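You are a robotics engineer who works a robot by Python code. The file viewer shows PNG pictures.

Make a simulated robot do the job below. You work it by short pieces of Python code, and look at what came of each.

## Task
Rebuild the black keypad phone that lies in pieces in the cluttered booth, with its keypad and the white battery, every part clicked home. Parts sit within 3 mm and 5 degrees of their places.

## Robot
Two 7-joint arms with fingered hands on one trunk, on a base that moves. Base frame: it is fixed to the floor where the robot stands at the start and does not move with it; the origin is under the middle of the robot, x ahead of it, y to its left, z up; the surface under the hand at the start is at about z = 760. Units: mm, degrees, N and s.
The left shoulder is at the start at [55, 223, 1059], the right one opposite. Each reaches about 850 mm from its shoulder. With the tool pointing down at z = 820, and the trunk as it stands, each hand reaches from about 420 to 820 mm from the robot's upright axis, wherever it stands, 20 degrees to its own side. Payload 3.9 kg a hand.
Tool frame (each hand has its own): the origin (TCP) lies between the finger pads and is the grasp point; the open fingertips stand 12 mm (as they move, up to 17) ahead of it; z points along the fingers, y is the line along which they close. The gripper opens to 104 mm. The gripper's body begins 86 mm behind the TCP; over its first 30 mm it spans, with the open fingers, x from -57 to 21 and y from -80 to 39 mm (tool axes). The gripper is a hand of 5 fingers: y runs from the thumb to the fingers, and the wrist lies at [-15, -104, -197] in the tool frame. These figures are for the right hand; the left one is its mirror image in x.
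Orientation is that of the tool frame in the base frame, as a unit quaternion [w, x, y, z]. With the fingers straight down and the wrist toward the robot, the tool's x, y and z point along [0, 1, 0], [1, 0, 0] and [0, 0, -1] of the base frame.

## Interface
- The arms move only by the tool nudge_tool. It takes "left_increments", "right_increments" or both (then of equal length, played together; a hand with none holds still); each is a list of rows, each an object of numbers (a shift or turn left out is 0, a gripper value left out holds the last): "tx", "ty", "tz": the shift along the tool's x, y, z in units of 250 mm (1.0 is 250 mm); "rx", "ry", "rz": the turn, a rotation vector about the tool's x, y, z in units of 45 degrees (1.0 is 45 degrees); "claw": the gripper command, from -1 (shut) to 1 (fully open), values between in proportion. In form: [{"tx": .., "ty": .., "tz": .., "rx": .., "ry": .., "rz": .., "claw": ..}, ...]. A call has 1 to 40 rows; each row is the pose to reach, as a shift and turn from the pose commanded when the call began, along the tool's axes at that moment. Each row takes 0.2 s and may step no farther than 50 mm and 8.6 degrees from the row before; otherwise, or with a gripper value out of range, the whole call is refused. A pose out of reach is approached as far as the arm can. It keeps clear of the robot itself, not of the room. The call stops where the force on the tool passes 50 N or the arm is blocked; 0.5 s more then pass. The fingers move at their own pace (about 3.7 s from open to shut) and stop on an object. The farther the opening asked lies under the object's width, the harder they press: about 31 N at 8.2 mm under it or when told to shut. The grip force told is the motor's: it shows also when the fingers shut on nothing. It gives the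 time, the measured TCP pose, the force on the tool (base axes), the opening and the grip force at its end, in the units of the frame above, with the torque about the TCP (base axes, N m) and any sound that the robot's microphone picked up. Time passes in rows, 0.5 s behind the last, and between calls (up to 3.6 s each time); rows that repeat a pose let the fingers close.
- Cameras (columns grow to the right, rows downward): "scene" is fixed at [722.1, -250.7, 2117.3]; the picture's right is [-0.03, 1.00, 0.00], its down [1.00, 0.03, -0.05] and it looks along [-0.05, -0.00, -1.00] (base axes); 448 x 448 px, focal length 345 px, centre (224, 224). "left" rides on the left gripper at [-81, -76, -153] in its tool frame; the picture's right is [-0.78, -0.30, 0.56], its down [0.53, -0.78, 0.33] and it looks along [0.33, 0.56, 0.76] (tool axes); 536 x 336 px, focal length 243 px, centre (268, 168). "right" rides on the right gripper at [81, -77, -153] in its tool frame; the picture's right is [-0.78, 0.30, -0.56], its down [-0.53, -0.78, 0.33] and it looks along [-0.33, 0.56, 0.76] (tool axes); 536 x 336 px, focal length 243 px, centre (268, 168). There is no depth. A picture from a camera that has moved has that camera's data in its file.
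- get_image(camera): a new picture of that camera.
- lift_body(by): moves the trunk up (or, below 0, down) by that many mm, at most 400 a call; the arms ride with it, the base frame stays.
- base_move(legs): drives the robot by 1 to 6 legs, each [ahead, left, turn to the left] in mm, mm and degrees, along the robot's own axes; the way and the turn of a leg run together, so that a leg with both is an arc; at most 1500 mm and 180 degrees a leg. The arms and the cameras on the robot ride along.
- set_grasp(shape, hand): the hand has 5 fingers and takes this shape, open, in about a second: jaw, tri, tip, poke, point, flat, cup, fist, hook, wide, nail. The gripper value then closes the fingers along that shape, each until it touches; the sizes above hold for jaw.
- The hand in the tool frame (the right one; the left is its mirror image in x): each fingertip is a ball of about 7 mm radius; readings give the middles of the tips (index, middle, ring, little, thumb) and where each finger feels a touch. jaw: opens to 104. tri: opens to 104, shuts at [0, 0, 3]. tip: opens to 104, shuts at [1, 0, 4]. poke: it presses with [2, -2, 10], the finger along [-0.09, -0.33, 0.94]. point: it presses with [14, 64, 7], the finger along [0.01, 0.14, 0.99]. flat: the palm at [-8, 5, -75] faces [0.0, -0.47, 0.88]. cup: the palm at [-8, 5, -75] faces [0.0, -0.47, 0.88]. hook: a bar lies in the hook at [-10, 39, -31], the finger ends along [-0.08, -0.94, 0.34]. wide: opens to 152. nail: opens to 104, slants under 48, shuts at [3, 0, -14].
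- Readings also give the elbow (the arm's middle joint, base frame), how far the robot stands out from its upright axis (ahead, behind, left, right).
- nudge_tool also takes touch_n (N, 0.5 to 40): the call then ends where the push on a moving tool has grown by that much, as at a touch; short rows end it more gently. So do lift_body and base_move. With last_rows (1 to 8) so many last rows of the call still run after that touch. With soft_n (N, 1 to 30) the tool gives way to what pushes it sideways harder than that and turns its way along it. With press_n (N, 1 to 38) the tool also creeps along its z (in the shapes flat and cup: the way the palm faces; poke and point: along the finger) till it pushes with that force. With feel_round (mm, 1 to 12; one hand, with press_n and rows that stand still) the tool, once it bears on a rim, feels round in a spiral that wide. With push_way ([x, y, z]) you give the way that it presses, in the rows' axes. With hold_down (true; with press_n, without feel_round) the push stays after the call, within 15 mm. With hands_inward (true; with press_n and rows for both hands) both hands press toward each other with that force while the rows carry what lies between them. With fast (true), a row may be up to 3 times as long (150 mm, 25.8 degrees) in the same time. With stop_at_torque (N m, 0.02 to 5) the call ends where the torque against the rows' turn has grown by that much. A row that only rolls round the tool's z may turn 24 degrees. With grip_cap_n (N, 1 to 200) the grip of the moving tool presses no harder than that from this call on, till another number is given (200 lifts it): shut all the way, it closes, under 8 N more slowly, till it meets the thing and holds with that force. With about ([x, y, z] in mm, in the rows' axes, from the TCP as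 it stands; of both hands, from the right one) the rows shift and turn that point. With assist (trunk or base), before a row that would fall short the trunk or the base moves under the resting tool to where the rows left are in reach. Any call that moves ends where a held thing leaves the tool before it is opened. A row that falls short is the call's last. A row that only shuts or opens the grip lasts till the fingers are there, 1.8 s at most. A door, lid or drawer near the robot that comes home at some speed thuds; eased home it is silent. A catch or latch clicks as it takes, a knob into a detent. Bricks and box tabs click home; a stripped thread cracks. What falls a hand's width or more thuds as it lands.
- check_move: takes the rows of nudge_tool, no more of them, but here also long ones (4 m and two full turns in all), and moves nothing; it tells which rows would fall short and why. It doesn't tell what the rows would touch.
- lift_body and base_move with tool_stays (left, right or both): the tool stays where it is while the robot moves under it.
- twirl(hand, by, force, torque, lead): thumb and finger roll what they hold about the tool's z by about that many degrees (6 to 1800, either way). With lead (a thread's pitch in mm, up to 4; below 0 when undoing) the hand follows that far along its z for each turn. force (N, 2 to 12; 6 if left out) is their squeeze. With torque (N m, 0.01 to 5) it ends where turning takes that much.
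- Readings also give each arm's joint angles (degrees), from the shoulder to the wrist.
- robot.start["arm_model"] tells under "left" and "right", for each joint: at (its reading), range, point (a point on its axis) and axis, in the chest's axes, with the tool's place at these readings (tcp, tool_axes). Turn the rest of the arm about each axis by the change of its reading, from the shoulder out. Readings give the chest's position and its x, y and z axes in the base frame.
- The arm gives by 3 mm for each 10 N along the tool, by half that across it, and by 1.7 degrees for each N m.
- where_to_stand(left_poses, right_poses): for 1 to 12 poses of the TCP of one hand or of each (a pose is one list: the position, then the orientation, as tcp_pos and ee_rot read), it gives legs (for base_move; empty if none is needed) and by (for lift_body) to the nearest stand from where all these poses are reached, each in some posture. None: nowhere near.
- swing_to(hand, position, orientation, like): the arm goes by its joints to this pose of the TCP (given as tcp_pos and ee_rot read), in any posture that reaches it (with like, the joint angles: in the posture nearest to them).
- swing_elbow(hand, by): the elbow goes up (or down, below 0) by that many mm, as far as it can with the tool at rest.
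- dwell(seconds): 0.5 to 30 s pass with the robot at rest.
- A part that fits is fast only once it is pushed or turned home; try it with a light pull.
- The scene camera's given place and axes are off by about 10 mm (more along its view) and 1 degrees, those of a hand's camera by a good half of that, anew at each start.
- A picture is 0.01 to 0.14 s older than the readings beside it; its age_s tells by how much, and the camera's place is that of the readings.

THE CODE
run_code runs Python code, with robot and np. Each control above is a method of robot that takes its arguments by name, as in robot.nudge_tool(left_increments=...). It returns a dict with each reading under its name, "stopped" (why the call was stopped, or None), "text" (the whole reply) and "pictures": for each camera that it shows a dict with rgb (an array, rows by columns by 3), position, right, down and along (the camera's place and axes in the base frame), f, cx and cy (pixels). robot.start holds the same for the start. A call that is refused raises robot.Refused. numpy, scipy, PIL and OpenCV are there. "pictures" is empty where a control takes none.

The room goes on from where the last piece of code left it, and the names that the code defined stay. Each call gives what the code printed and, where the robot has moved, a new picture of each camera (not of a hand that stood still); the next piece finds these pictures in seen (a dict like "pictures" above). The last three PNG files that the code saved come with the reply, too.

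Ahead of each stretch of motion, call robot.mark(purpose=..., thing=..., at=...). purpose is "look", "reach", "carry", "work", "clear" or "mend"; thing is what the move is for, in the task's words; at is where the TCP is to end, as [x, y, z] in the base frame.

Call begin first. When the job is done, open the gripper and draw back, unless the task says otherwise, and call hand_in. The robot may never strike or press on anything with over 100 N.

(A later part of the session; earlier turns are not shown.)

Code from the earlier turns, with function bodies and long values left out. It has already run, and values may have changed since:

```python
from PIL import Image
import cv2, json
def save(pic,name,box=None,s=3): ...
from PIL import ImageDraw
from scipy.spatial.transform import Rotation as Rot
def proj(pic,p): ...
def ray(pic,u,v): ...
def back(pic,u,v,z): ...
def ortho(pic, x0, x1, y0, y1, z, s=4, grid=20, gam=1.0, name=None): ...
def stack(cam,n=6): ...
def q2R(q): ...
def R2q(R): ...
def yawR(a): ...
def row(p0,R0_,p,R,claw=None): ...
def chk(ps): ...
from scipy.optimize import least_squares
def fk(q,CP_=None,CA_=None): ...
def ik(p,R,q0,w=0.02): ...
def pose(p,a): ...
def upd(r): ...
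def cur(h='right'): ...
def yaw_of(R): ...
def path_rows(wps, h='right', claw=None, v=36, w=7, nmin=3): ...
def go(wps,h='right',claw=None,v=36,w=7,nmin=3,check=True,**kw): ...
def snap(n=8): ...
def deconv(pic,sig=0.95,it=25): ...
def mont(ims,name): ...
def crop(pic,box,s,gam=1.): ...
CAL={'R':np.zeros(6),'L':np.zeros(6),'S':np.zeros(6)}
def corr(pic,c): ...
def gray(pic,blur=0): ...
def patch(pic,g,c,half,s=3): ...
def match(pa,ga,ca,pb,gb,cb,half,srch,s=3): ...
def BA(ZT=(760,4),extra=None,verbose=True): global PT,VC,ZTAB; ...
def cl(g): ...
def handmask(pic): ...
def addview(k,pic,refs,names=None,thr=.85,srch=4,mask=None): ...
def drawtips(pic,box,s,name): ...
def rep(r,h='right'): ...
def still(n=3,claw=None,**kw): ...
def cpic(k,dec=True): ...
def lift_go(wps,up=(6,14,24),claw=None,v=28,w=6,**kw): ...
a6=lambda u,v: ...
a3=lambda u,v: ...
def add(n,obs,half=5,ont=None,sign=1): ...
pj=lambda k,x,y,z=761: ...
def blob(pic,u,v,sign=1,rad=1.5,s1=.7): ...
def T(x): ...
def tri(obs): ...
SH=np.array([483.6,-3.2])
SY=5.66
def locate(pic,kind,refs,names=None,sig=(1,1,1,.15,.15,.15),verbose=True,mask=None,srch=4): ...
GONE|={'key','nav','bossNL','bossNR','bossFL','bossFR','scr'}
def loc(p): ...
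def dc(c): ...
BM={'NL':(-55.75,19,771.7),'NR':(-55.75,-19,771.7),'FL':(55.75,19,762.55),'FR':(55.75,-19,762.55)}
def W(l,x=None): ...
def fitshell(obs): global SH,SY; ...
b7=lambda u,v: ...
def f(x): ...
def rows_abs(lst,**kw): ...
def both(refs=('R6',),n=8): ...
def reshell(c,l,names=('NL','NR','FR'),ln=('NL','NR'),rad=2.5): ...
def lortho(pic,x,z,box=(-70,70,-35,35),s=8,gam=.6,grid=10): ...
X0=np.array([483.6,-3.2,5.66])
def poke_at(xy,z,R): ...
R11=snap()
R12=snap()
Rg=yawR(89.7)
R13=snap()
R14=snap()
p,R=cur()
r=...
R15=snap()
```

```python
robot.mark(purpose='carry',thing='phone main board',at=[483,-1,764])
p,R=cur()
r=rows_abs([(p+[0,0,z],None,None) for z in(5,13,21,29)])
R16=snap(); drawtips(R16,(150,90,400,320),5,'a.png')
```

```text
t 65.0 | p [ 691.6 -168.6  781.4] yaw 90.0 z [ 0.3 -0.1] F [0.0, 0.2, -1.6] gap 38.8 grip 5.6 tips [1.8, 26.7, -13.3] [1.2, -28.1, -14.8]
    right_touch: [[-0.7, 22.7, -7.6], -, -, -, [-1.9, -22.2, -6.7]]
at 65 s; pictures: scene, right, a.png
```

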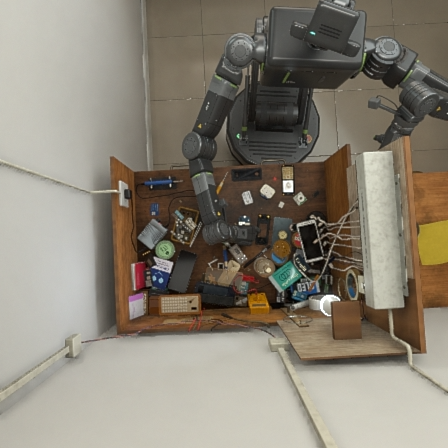

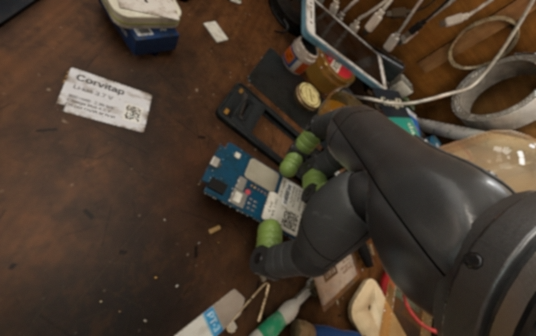

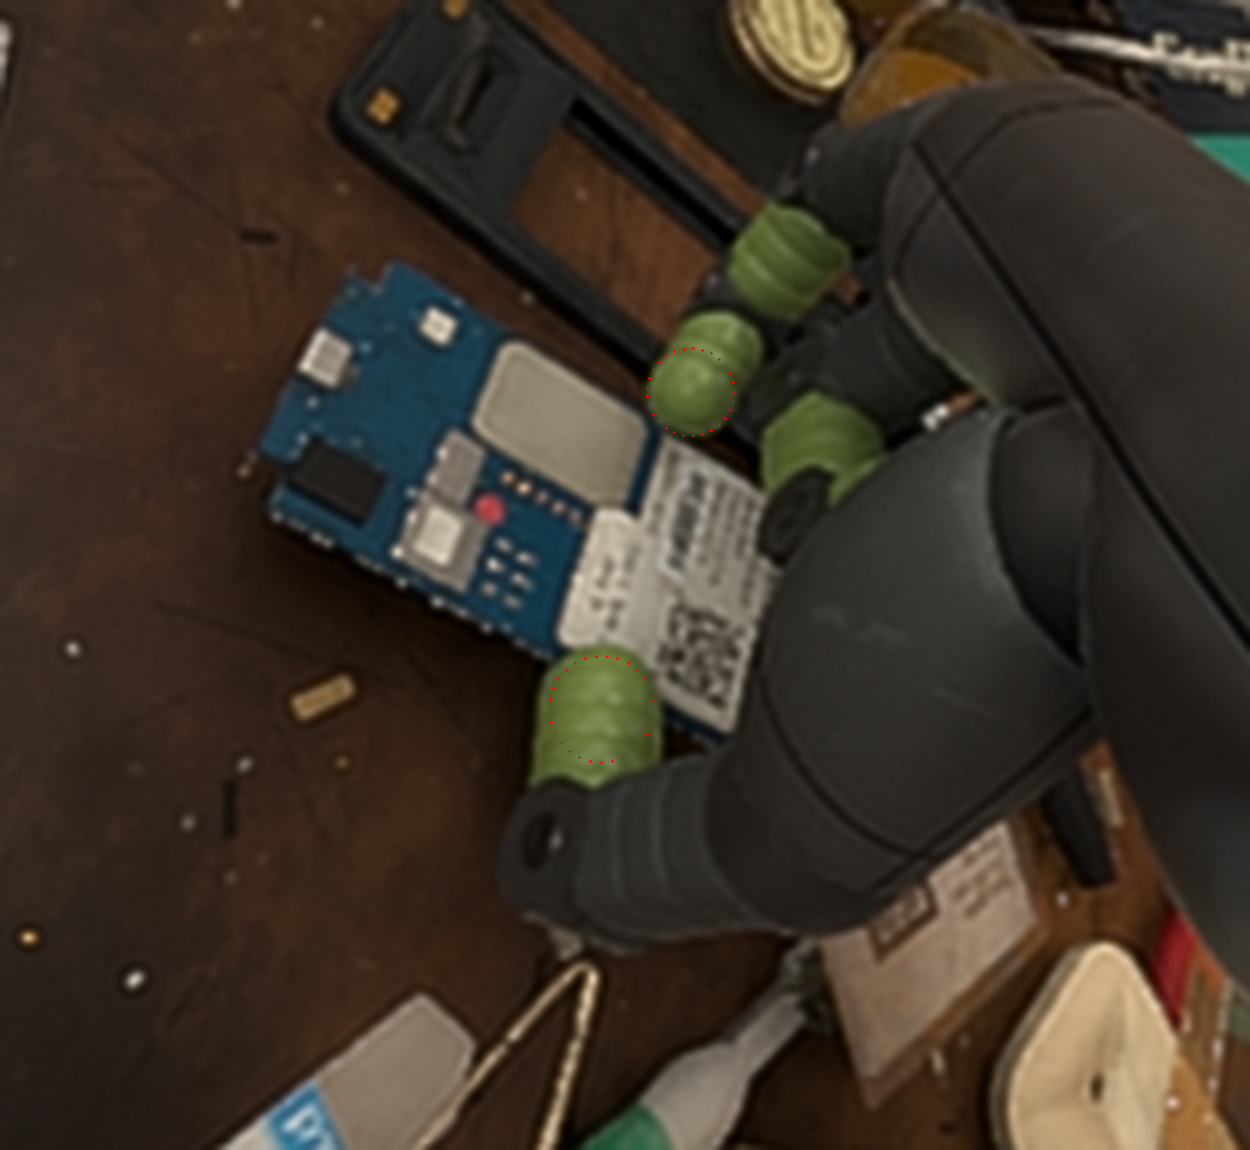

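```python
r=go([((660,-150,812),yawR(90.5)),((510,-25,814),yawR(94)),((483,-1,779),yawR(94.2))],v=26)
c,l=both(); drawtips(snap(),(150,90,400,320),5,'a.png'); crop(l,(400,80,536,200),8,.7).save('b.png')
```

```text
t 69.5 | p [485.8   0.4 778.5] yaw 94.1 z [-0.1  0.1] F [0.4, -0.6, -0.5] gap 38.7 grip 5.4 tips [1.8, 26.7, -13.3] [1.2, -28.1, -14.8]
    right_touch: [[-1.2, 22.1, -7.9], -, -, -, [-2.0, -21.9, -7.6]]
R ['card', 'sq0', 'sq1', 'sq2', 'sq3', 'sq6'] shift [-1.4  0.3] rms 0.16
L ['g1', 'g2', 'wick', 'sq1', 'sq3'] shift [-0.2  0.1] rms 0.09
at 69 s; pictures: scene, right, a.png, b.png
```

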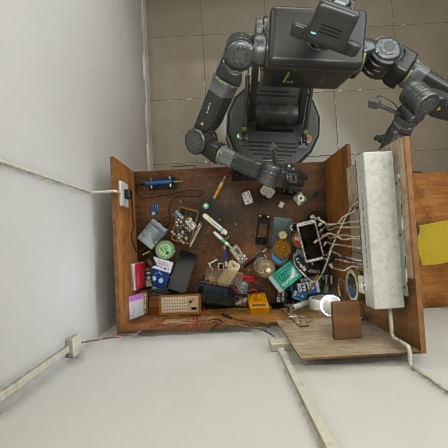

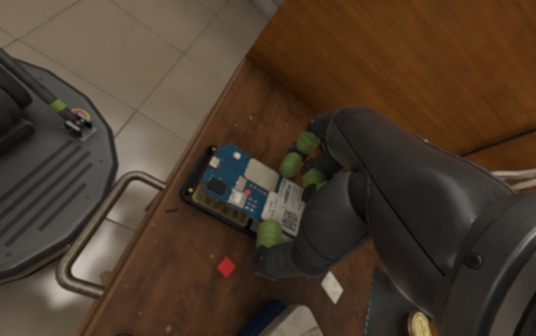

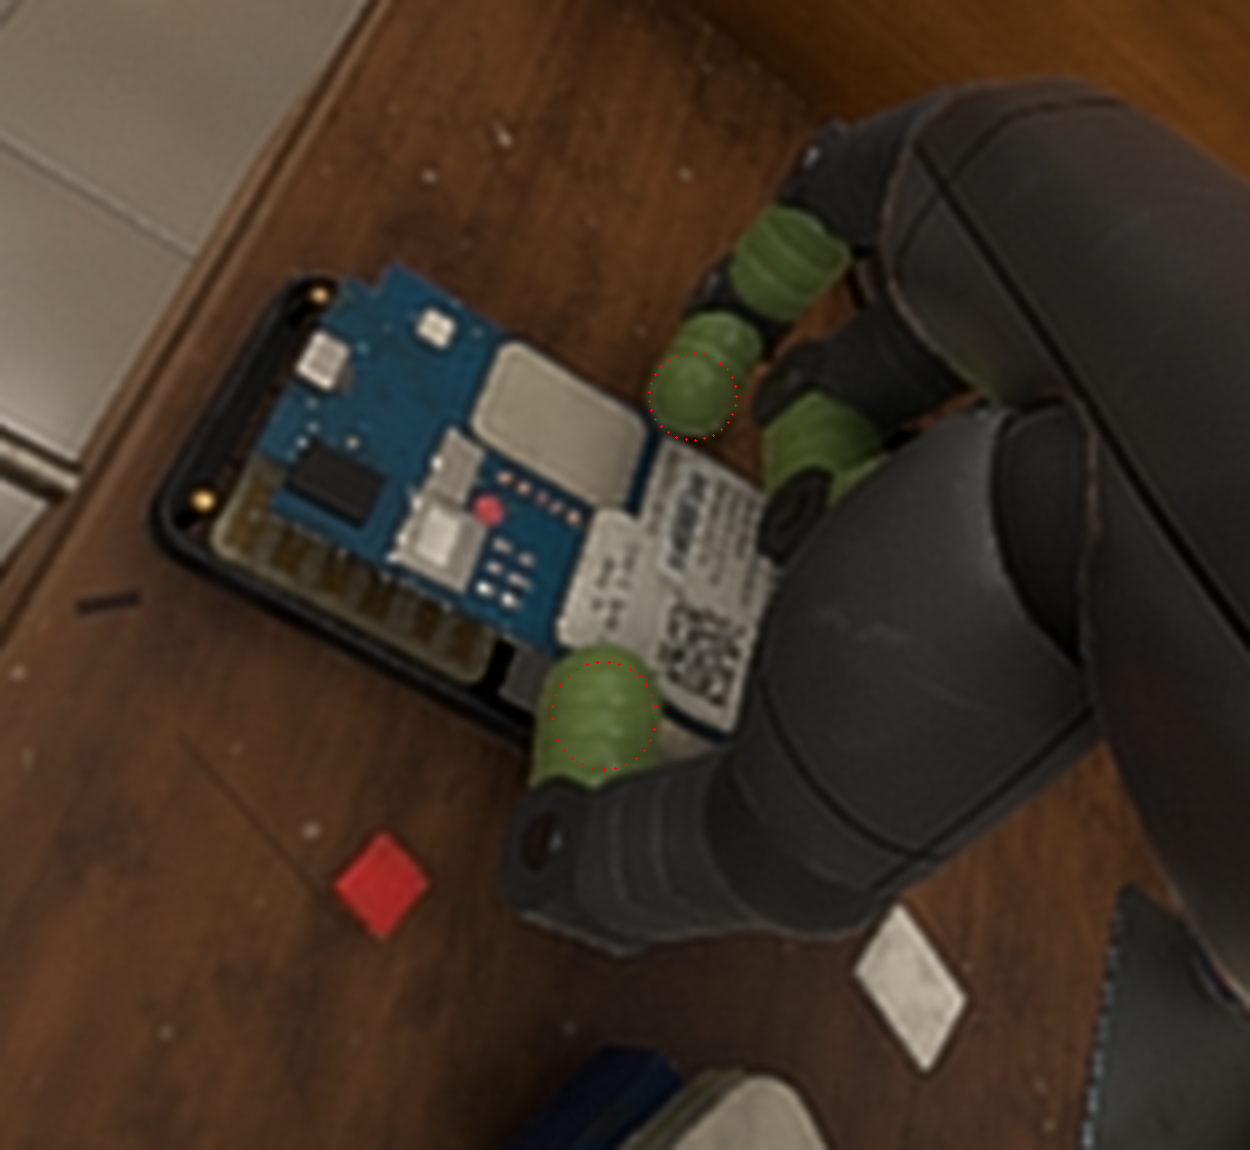

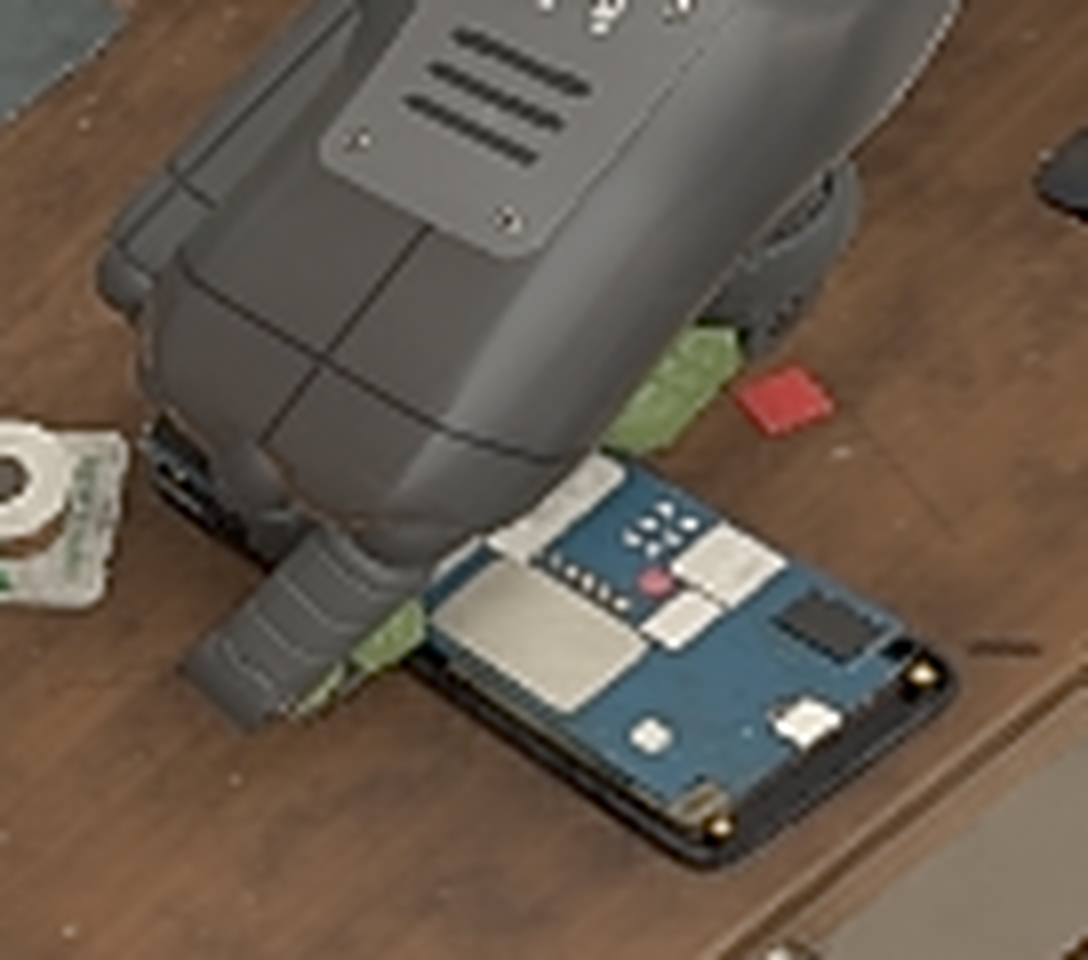

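```python
from scipy.ndimage import map_coordinates
GONE|={'b1','b2'}
c13=corr(R13,CAL['R'])
XB=np.array([691.9,-167.8,-0.2])
def samp(g,uv): return np.stack([map_coordinates(g[...,k],[uv[:,1]-.5,uv[:,0]-.5],order=1,mode='nearest') for k in range(3)],1)
def gridpts(boxes,z=0,st=.7):
    out=[]
    for x0,x1,y0,y1 in boxes:
        X,Y=np.meshgrid(np.arange(x0,x1,st),np.arange(y0,y1,st)); out.append(np.c_[X.ravel(),Y.ravel(),np.full(X.size,z)])
    return out
def align(terms,x0,free=(0,1,2,3,4,5),blurs=(2,1,.5),prior=None):
    # terms: (template pic, template pose6, target pic, [point groups], extra blur tmpl, extra blur target)
    x=np.array(x0,float); free=list(free)
    for b in blurs:
        pre=[]
        for tp,tx,pic,groups,bt,bp in terms:
            R,t=T(tx); gt=np.sqrt(gray(tp,np.hypot(b,bt))); gp=np.sqrt(gray(pic,np.hypot(b,bp)))
            for P_ in groups:
                a=samp(gt,proj(tp,P_@R.T+t)); a=a-a.mean(0); pre.append((a/np.linalg.norm(a),gp,pic,P_))
        def f(v):
            y=x.copy(); y[free]=v; R,t=T(y); o=[]
            for a,gp,pic,P_ in pre:
                q=samp(gp,proj(pic,P_@R.T+t)); q=q-q.mean(0); o.append((q/np.linalg.norm(q)-a).ravel())
            return np.concatenate(o)
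        v0=x[free].copy()
        s=least_squares(lambda d:f(v0+d-1),np.ones(len(free)),diff_step=.02); x[free]=v0+s.x-1
    i=0; sc=[]
    for a,*_ in pre: sc.append(1-.5*np.sum(s.fun[i:i+a.size]**2)); i+=a.size
    with np.printoptions(precision=2): print('pose',x,'ncc',np.array(sc))
    return x
BT=np.array([XB[0],XB[1],763,0,0,XB[2]])
gR=gridpts([(-48,-36,9,20.5),(-36,-4,-3,20),(-24,-10,-20,-2),(-8,27,-12,12),(10,29,-18,-3)])
gL=gridpts([(-48,-36,9,20.5),(-36,-6,-3,20),(-24,-7,-20,-2)])
bx=align([(c13,BT,c,gR,0,.4),(c13,BT,l,gL,.9,0)],[484,0,787,0,0,4])
ST=np.array([X0[0],X0[1],760,0,0,X0[2]])
sL=gridpts([(-63,-10,22,30),(42,62,22,29),(-64,-57.5,-22,22)],5)
sR=gridpts([(-63,-35,-31,-23),(-64,-57,-26,20)],6)
sx=align([(VC['L2'],ST,l,sL,0,0),(VC['R6'],ST,c,sR,0,0)],[SH[0],SH[1],760,0,0,SY],free=(0,1,5),blurs=(1,.6))
sx1=align([(VC['L2'],ST,l,sL,0,0)],[SH[0],SH[1],760,0,0,SY],free=(0,1,5),blurs=(1,.6))
for n in('NL','NR'): print(n,loc(tri([(c,blob(c,*proj(c,W(BM[n])))),(l,blob(l,*proj(l,W(BM[n]))))])))
mont([lortho(dc(c13),XB,763,s=8),lortho(VC['L2'],X0,768,s=8,gam=.5),lortho(dc(VC['R6']),X0,768,s=8,gam=.5)],'a.png')
```

```text
pose [484.53   2.23 783.95   0.54   1.39   5.81] ncc [0.99 0.94 0.94 0.83 0.61 0.9  0.78 0.81]
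pose [482.8   -1.24 760.     0.     0.     3.91] ncc [0.83 0.89 0.9  0.89 0.87]
pose [482.85  -1.28 760.     0.     0.     3.96] ncc [0.83 0.89 0.9 ]
NL [-55.9  19.8]
NR [-56.2 -18.2]
at 69 s; pictures: a.png
```

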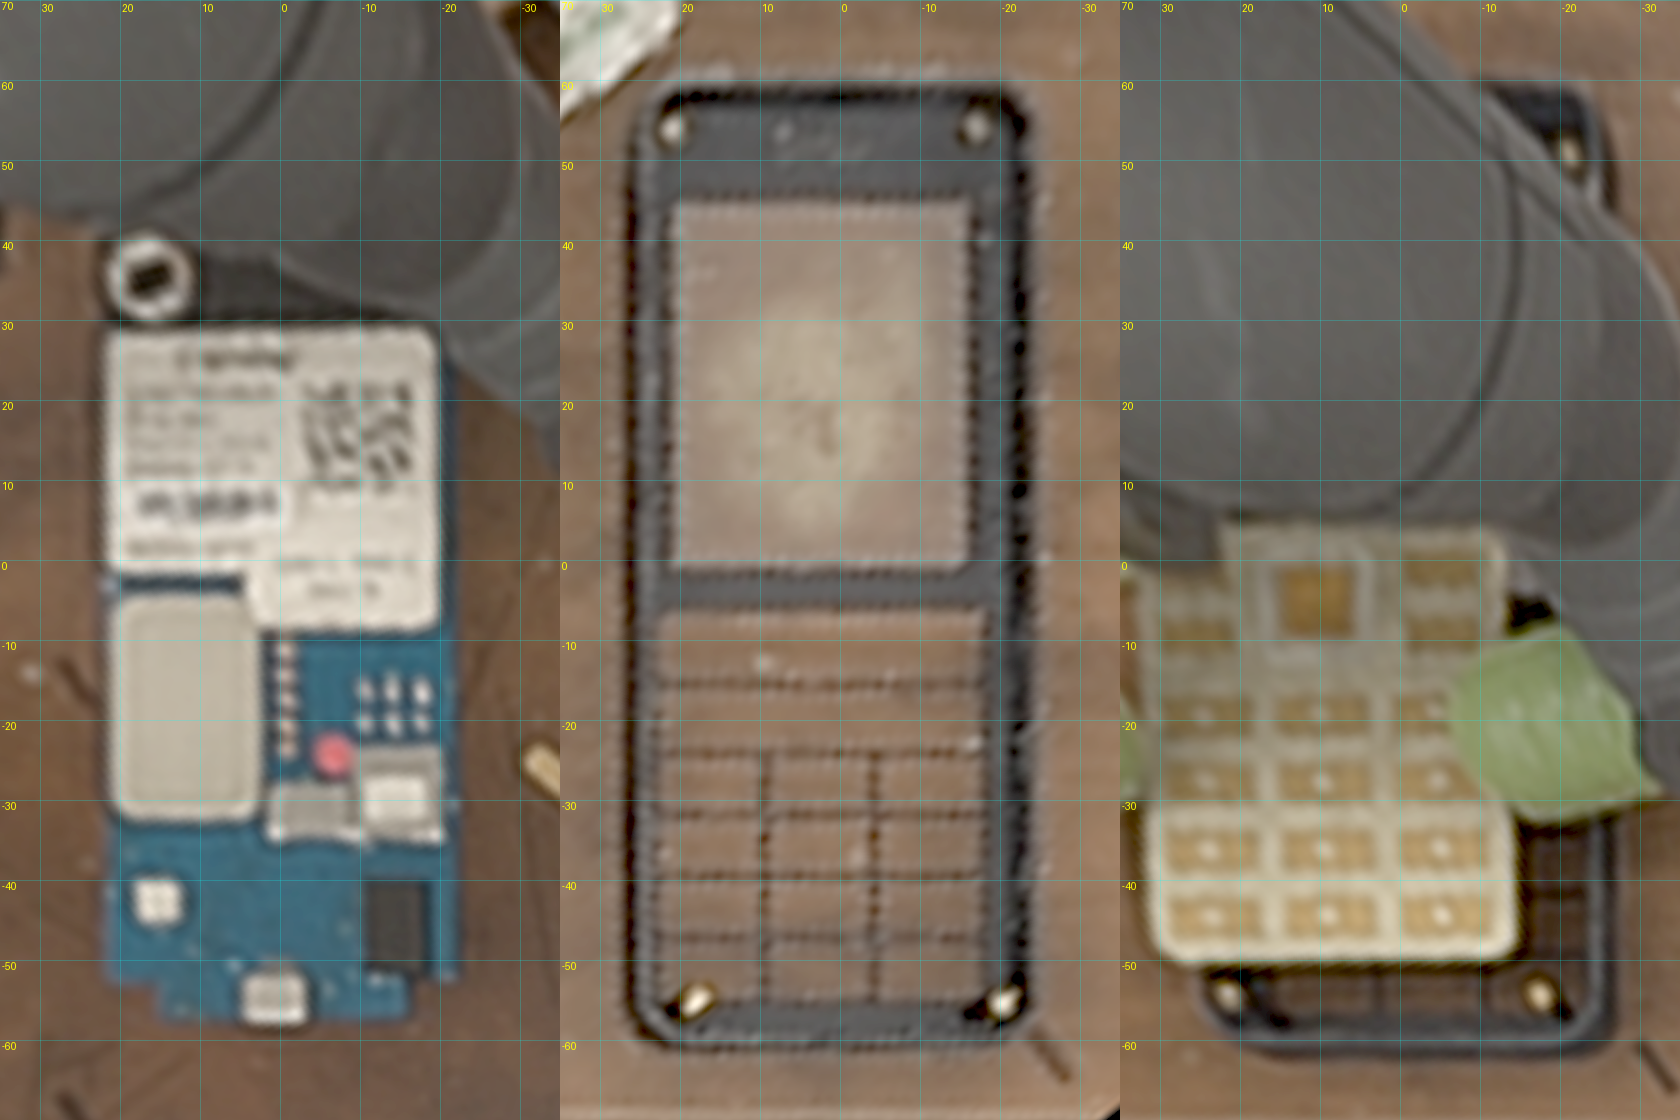

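```python
def portho(pic,x,dz=0,box=(-70,70,-35,35),s=8,gam=.6,grid=10,rect=None):
    x0,x1,y0,y1=box; R,t=T(x)
    xs=x1-(np.arange(int((x1-x0)*s))+.5)/s; ys=y1-(np.arange(int((y1-y0)*s))+.5)/s
    X,Y=np.meshgrid(xs,ys,indexing='ij')
    uv=proj(pic,np.stack([X,Y,np.full_like(X,dz)],-1)@R.T+t).astype(np.float32)-0.5
    im=cv2.remap(pic['rgb'],uv[...,0],uv[...,1],cv2.INTER_CUBIC)
    im=Image.fromarray((255*(im/255.)**gam).astype(np.uint8)); d=ImageDraw.Draw(im,'RGBA')
    for a in range(int(np.ceil(x0/grid))*grid,int(x1)+1,grid):
        d.line([(0,(x1-a)*s),(im.width,(x1-a)*s)],fill=(0,255,255,60)); d.text((2,(x1-a)*s),str(a),fill=(255,255,0))
    for a in range(int(np.ceil(y0/grid))*grid,int(y1)+1,grid):
        d.line([((y1-a)*s,0),((y1-a)*s,im.height)],fill=(0,255,255,60)); d.text(((y1-a)*s+2,2),str(a),fill=(255,255,0))
    if rect: d.rectangle([(y1-rect[3])*s,(x1-rect[1])*s,(y1-rect[2])*s,(x1-rect[0])*s],outline=(255,0,0,130))
    return im
SH=np.array([482.6,-1.1]); SY=3.85
mont([portho(dc(c13),BT,box=(-65,35,-28,28),s=10),portho(dc(c),bx,box=(-65,35,-28,28),s=10),portho(l,bx,box=(-65,35,-28,28),s=10)],'a.png')
```

```text
at 69 s; pictures: a.png
```

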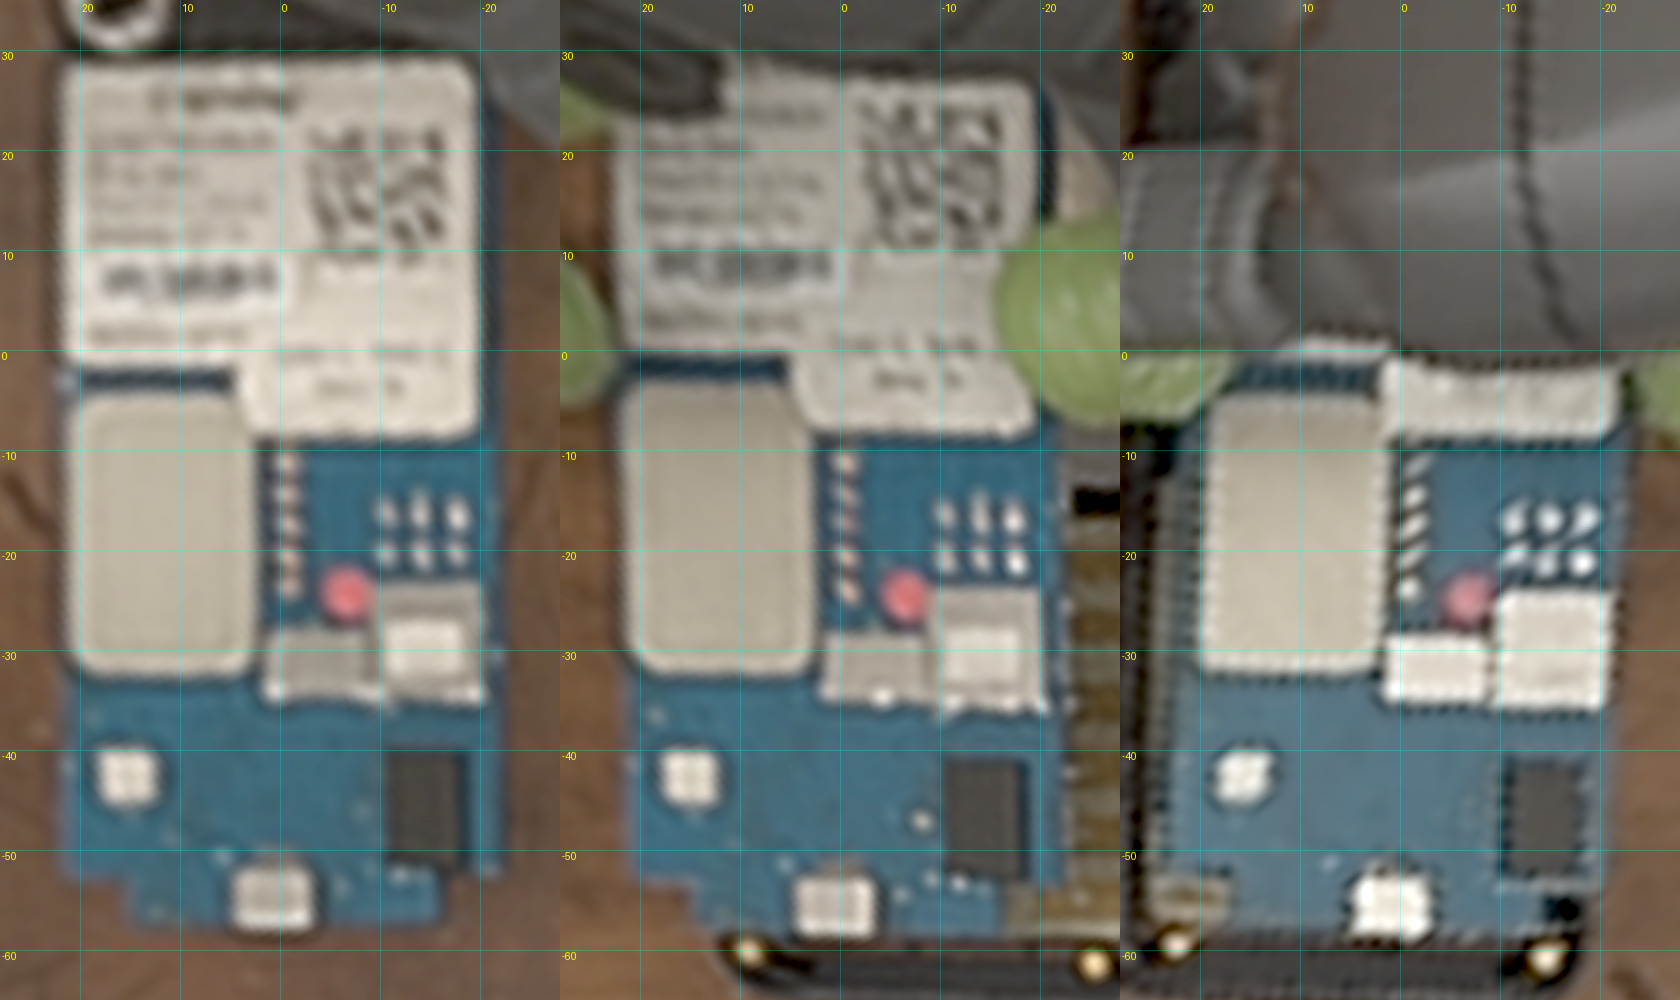

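```python
def align(terms,x0,free=(0,1,2,3,4,5),blurs=(1.5,.8,.4),quiet=False):
    x=np.array(x0,float); free=list(free)
    for b in blurs:
        pre=[]
        for tp,tx,pic,groups,bt,bp in terms:
            R,t=T(tx); gt=np.sqrt(gray(tp,np.hypot(b,bt))).astype(float); gp=np.sqrt(gray(pic,np.hypot(b,bp))).astype(float)
            for P_ in groups:
                a=samp(gt,proj(tp,P_@R.T+t)); a=a-a.mean(0); pre.append((a/np.linalg.norm(a),gp,pic,P_))
        def f(v):
            y=x.copy(); y[free]=v; R,t=T(y); o=[]
            for a,gp,pic,P_ in pre:
                q=samp(gp,proj(pic,P_@R.T+t)); q=q-q.mean(0); o.append((q/np.linalg.norm(q)-a).ravel())
            return np.concatenate(o)
        v=x[free].copy()
        for it in range(25):
            e=f(v); J=np.stack([(f(v+.1*d)-f(v-.1*d))/.2 for d in np.eye(len(v))],1)
            d=-np.linalg.solve(J.T@J+1e-4*np.eye(len(v)),J.T@e); d*=min(1,1.5/np.abs(d).max()); v+=d
            if np.abs(d).max()<.01: break
        x[free]=v
    i=0; sc=[]
    for a,*_ in pre: sc.append(1-.5*np.sum(e[i:i+a.size]**2)); i+=a.size
    if not quiet:
        with np.printoptions(precision=2): print('pose',x,'ncc',np.array(sc))
    return x
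# how the board lay on the table (template against the early views)
gA=gridpts([(-48,-36,9,20.5),(-36,-4,-3,20),(-36,-7,-20,-2),(-8,27,-12,12),(8,29,-18,-2)])
b0=align([(c13,BT,VC['R1'],gA,1.8,0),(c13,BT,VC['L2'],gA,1.2,0),(c13,BT,VC['R0'],gA,2,0),(c13,BT,VC['L1'],gA,1.3,0)],[705,-145.5,763,0,0,0])
bx=align([(c13,BT,c,gR,0,.4),(c13,BT,l,gL,.9,0)],[483,1,787,0,-3,4])
bxr=align([(c13,BT,c,gR,0,.4)],bx)
print(loc(bx),loc(bxr))
mont([portho(dc(c13),BT,box=(-65,35,-28,28),s=10),portho(dc(c),bx,box=(-65,35,-28,28),s=10),portho(l,bx,box=(-65,35,-28,28),s=10)],'a.png')
sx=align([(VC['L2'],ST,l,sL,0,0),(VC['R6'],ST,c,sR,0,0)],[SH[0],SH[1],760,0,0,SY],free=(0,1,5),blurs=(1,.6))
```

```text
pose [ 707.29 -147.44  763.35    1.02   -1.6    -0.97] ncc [0.97 0.96 0.94 0.79 0.79 0.92 0.94 0.92 0.72 0.79 0.95 0.94 0.93 0.79 0.79 0.92 0.95 0.93 0.75 0.84]
pose [484.52   2.19 784.02   0.47   1.3    5.73] ncc [0.99 0.94 0.94 0.83 0.58 0.88 0.77 0.76]
pose [485.01   3.27 782.59   2.28   0.7    5.91] ncc [0.99 0.94 0.96 0.8  0.63]
[2.1 3.2] [2.7 4.2]
pose [482.78  -1.26 760.     0.     0.     3.89] ncc [0.83 0.88 0.91 0.89 0.87]
at 69 s; pictures: a.png
```

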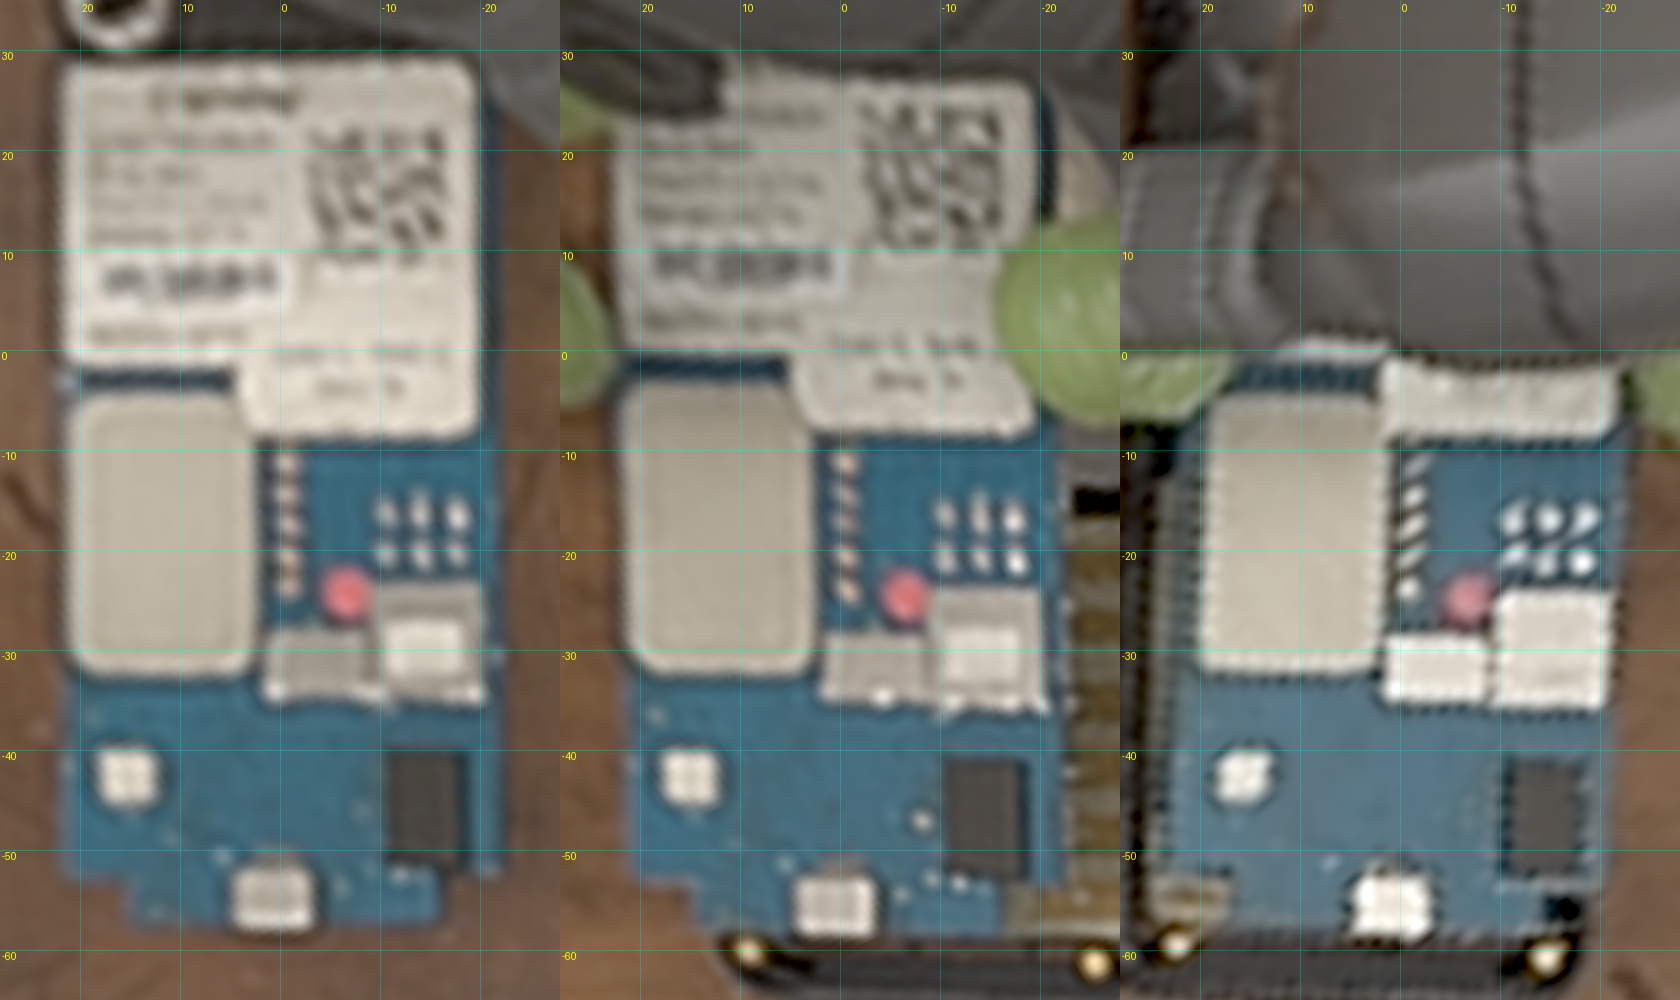

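```python
BT=np.array([XB[0],XB[1],763.3,0,-1.9,XB[2]-1.0])
gA=gridpts([(-48,-37,9,20.5),(-57,-48,-5,7),(-36,-4,-3,20),(-36,-7,-20,-2),(-8,27,-12,12),(8,31,-18,-2)])
b0=align([(c13,BT,VC['R1'],gA,1.8,0),(c13,BT,VC['L2'],gA,1.2,0),(c13,BT,VC['R0'],gA,2,0),(c13,BT,VC['L1'],gA,1.3,0)],[706,-146.5,763,0,-2,-1])
gR=gridpts([(-48,-37,9,20),(-55,-48,-5,7),(-51,-37,-20,-7),(-36,-6,-3,17),(-26,-11,-19.5,-2),(-10,13,-10,18),(9,22,-13,-1)])
gL=gridpts([(-48,-37,9,20),(-55,-48,-5,7),(-51,-37,-19,-7),(-36,-8,-3,17),(-26,-7,-19.5,-2)])
bx=align([(c13,BT,c,gR,0,.4),(c13,BT,l,gL,.9,0)],[483,1,786,0,-3,4],blurs=(1,.5))
bxr=align([(c13,BT,c,gR,0,.4)],bx,blurs=(.5,))
print(loc(bx),loc(bxr))
mont([portho(dc(c13),BT,box=(-65,35,-28,28),s=10),portho(dc(c),bx,box=(-65,35,-28,28),s=10),portho(l,bx,box=(-65,35,-28,28),s=10)],'a.png')
mont([portho(cpic(k),b0,box=(-65,65,-28,28),s=7) for k in('L2','L1','R1','S0')],'b.png')
```

```text
pose [ 707.15 -147.19  763.74    0.07   -0.79   -0.72] ncc [0.97 0.98 0.96 0.92 0.77 0.87 0.9  0.9  0.92 0.89 0.71 0.9  0.96 0.97 0.92 0.91 0.77 0.88 0.91 0.83 0.94 0.92 0.74 0.92]
pose [484.09   1.27 786.67   0.53  -2.95   4.04] ncc [0.99 0.98 0.96 0.95 0.97 0.93 0.98 0.91 0.87 0.88 0.85 0.78]
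pose [484.11   1.22 786.63   0.22  -4.76   2.91] ncc [1.   0.99 0.98 0.95 0.98 0.95 0.98]
[1.6 2.3] [1.7 2.2]
at 69 s; pictures: a.png, b.png
```

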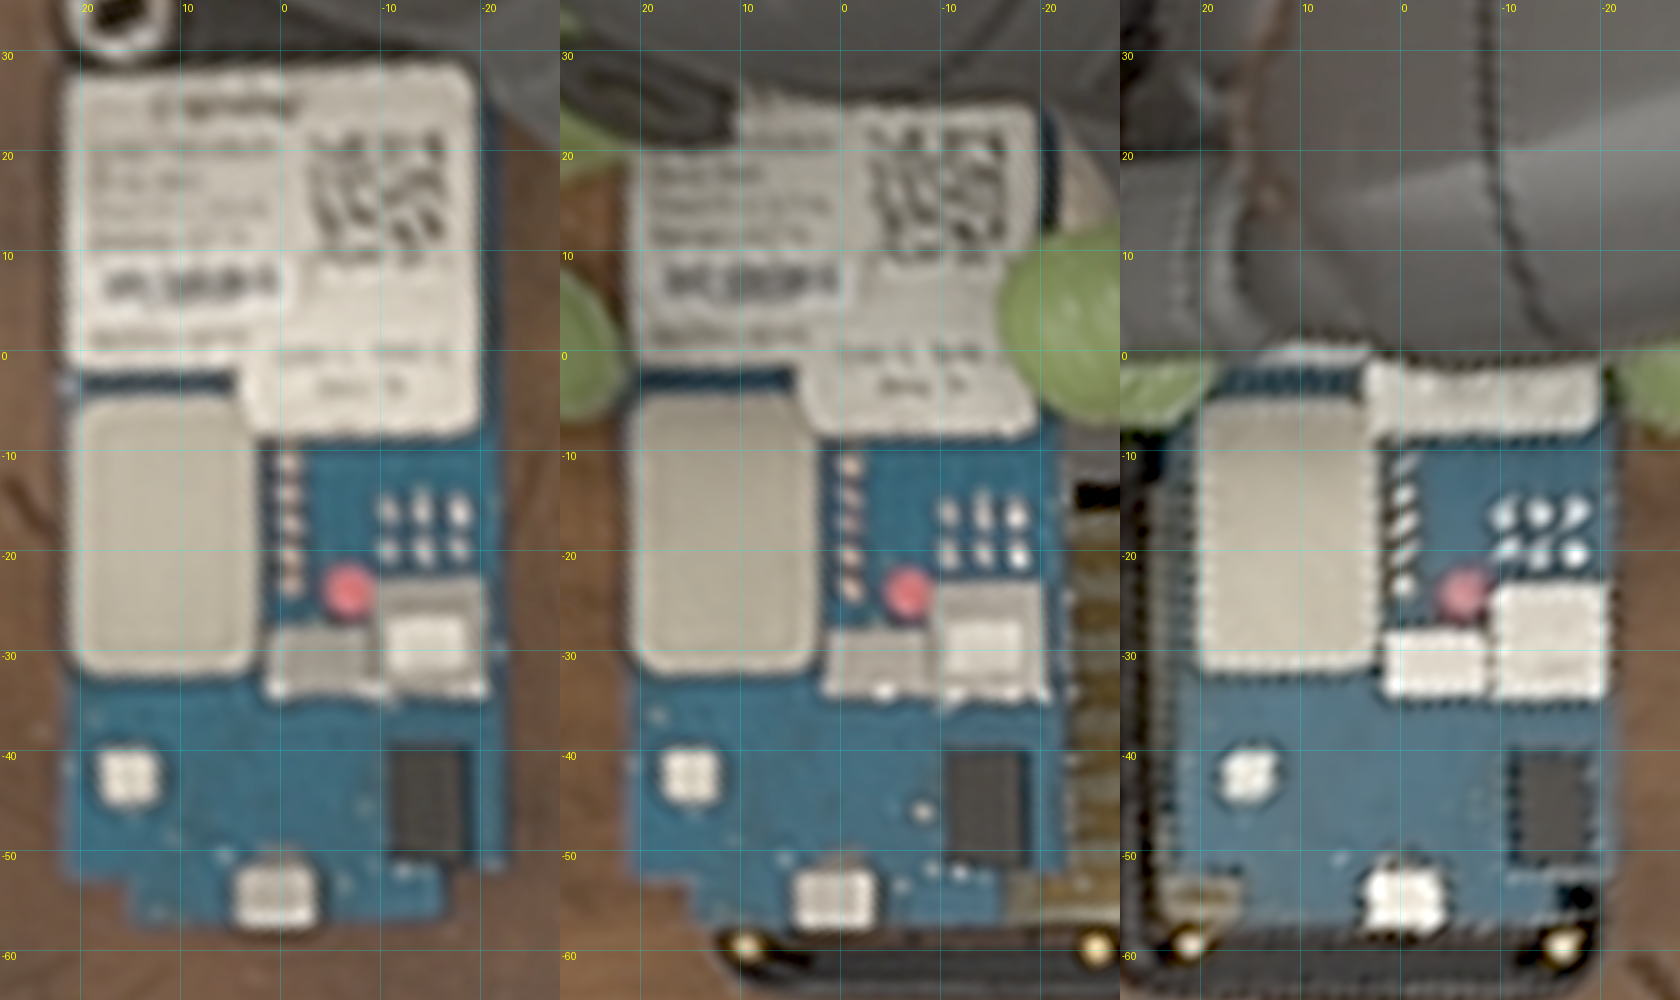

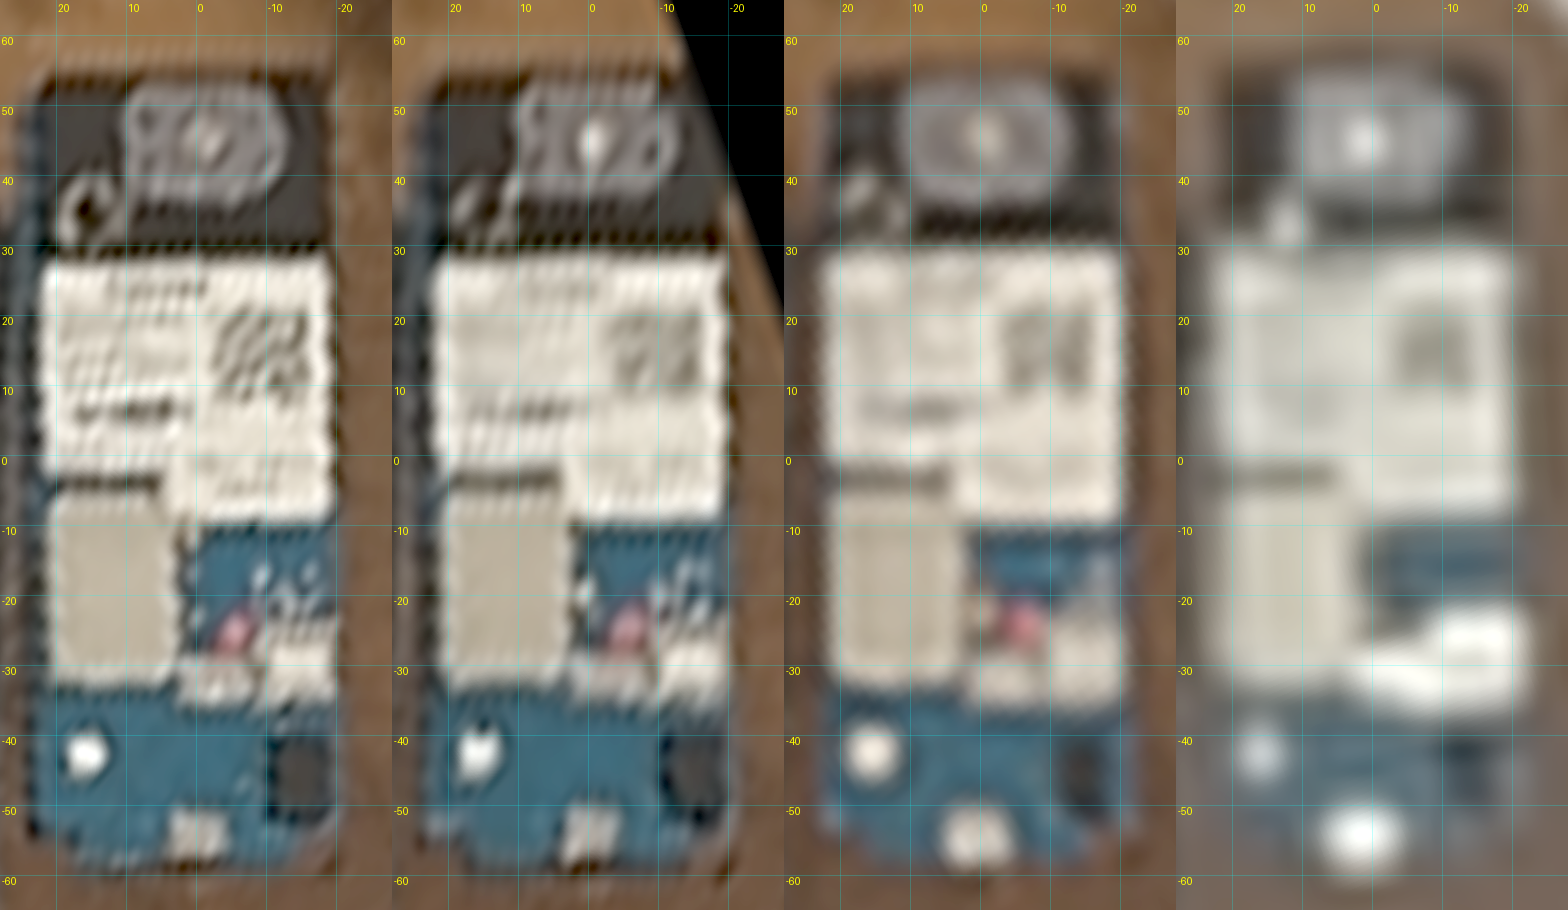

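```python
BT=np.array([XB[0]-.15,XB[1]-.3,763.3,0,-.3,XB[2]-.15])
def fitboard(c,l,x0):
    x=align([(c13,BT,c,gR,0,.4),(c13,BT,l,gL,.9,0)],x0,blurs=(1.2,.5)); R,t=T(x)
    print('centre',loc(t),'near',loc(t+R@[-57,0,0]),'far',loc(t+R@[55,0,0]),'z near/far',(t+R@[-57,0,0])[2].round(1),(t+R@[55,0,0])[2].round(1)); return x
bx=fitboard(c,l,bx)
tg=W([1.0,0,0]); d=tg[:2]-bx[:2]; dy=SY-bx[5]; print(d,dy)
p,R=cur(); Rn=Rot.from_euler('z',dy,degrees=True).as_matrix()@R
r=go([(p+[d[0],d[1],-9.5],Rn)],v=4)
c,l=both(); bx=fitboard(c,l,bx+[d[0],d[1],-9.5,0,0,dy])
def bosses(c,l):
    for n in('NL','NR'): print(n,np.round(loc(tri([(c,blob(c,*proj(c,W(BM[n])))),(l,blob(l,*proj(l,W(BM[n]))))])),2))
bosses(c,l)
mont([portho(dc(c),bx,box=(-65,35,-28,28),s=10),portho(l,bx,box=(-65,35,-28,28),s=10)],'a.png')
```

```text
pose [484.18   1.25 786.22   0.54  -2.34   4.55] ncc [1.   0.98 0.97 0.95 0.98 0.94 0.97 0.91 0.88 0.88 0.85 0.78]
centre [1.7 2.2] near [-55.2   1.5] far [56.7  2.9] z near/far 783.9 788.5
[-0.6 -2.3] -0.6993237766057594
t 70.8 | p [484.3  -2.1 770.6] yaw 93.4 z [-0.3 -0. ] F [-0.5, 0.6, -0.2] gap 38.7 grip 5.9 tips [1.8, 26.7, -13.3] [1.2, -28.1, -14.8]
    right_touch: [[-1.3, 21.9, -7.9], -, -, -, [-2.0, -22.7, -7.1]]
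R ['card', 'sq0', 'sq1', 'sq2', 'sq3', 'sq6'] shift [0.5 1.2] rms 0.1
L ['g1', 'g2', 'wick', 'sq1', 'sq3'] shift [-0.4  0. ] rms 0.08
pose [483.63  -1.37 777.84   0.45  -2.45   3.93] ncc [1.   0.98 0.97 0.95 0.98 0.94 0.97 0.91 0.87 0.89 0.85 0.78]
centre [ 1.  -0.3] near [-55.9  -0.4] far [56.  -0.3] z near/far 775.4 780.2
NL [-56.4  19.1]
NR [-56.4 -18.8]
at 71 s; pictures: scene, right, a.png
```

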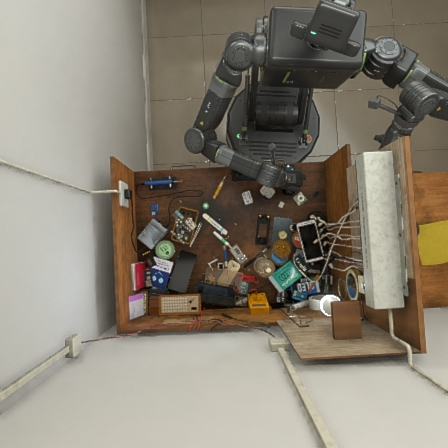

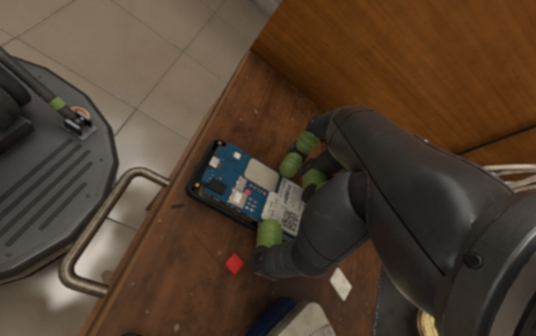

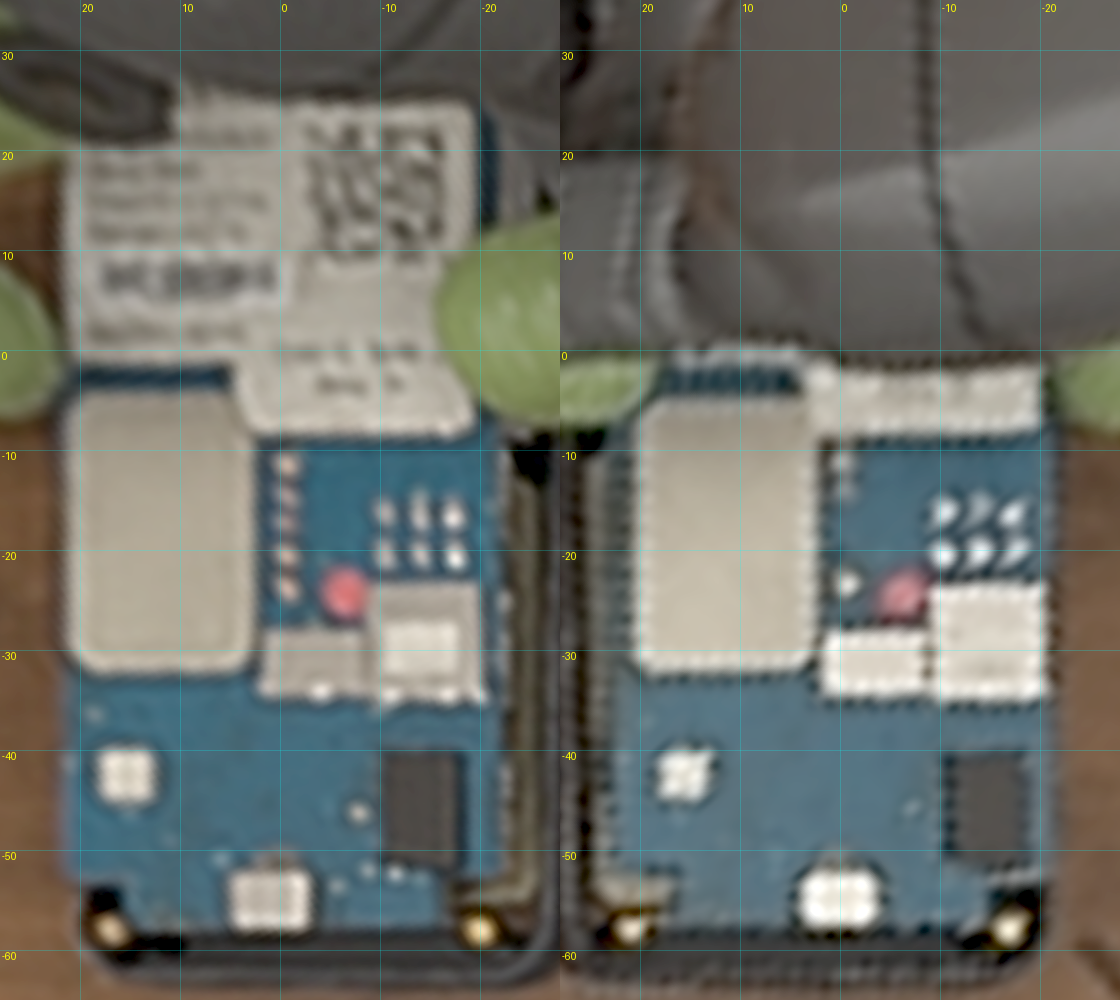

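```python
SH=W([-.4,.1,0])[:2]
p,R=cur()
r=go([(p+[-.5,.25,-3],R),(p+[-.5,.25,-11],R)],v=2,touch_n=1.5)
dz=cur()[0][2]-p[2]
c,l=both(); bx=fitboard(c,l,bx+[-.5,.25,dz,0,0,0]); bosses(c,l)
mont([portho(dc(c),bx,box=(-65,35,-28,28),s=10),portho(l,bx,box=(-65,35,-28,28),s=10)],'a.png')
```

```text
t 72.9 | p [482.9  -1.6 762.1] yaw 93.4 z [-0.3 -0. ] F [0.6, -0.7, 0.5] gap 37.3 grip 5.4 tips [1.8, 26.7, -13.3] [1.2, -28.1, -14.8]
    right_touch: [[-0.6, 21.7, -8.5], -, -, -, [-2.6, -22.3, -6.9]]
    stopped in row 8 (right hand): the force on the tool changed by as much as was asked; the commanded pose now lies on the row's line, as far along as the tool got
R ['card', 'sq0', 'sq1', 'sq2', 'sq4', 'sq6'] shift [-0.5  2. ] rms 0.22
L ['g1', 'g2', 'wick', 'sq1', 'sq3'] shift [-0.3  0.1] rms 0.1
pose [482.56  -1.12 770.02   0.91  -2.53   4.07] ncc [1.   0.98 0.97 0.95 0.98 0.93 0.98 0.92 0.89 0.9  0.85 0.78]
centre [ 0.4 -0.1] near [-56.6  -0.3] far [55.3  0.1] z near/far 767.5 772.4
NL [-56.   19.5]
NR [-56.2 -18.6]
at 73 s; pictures: scene, right, a.png
```

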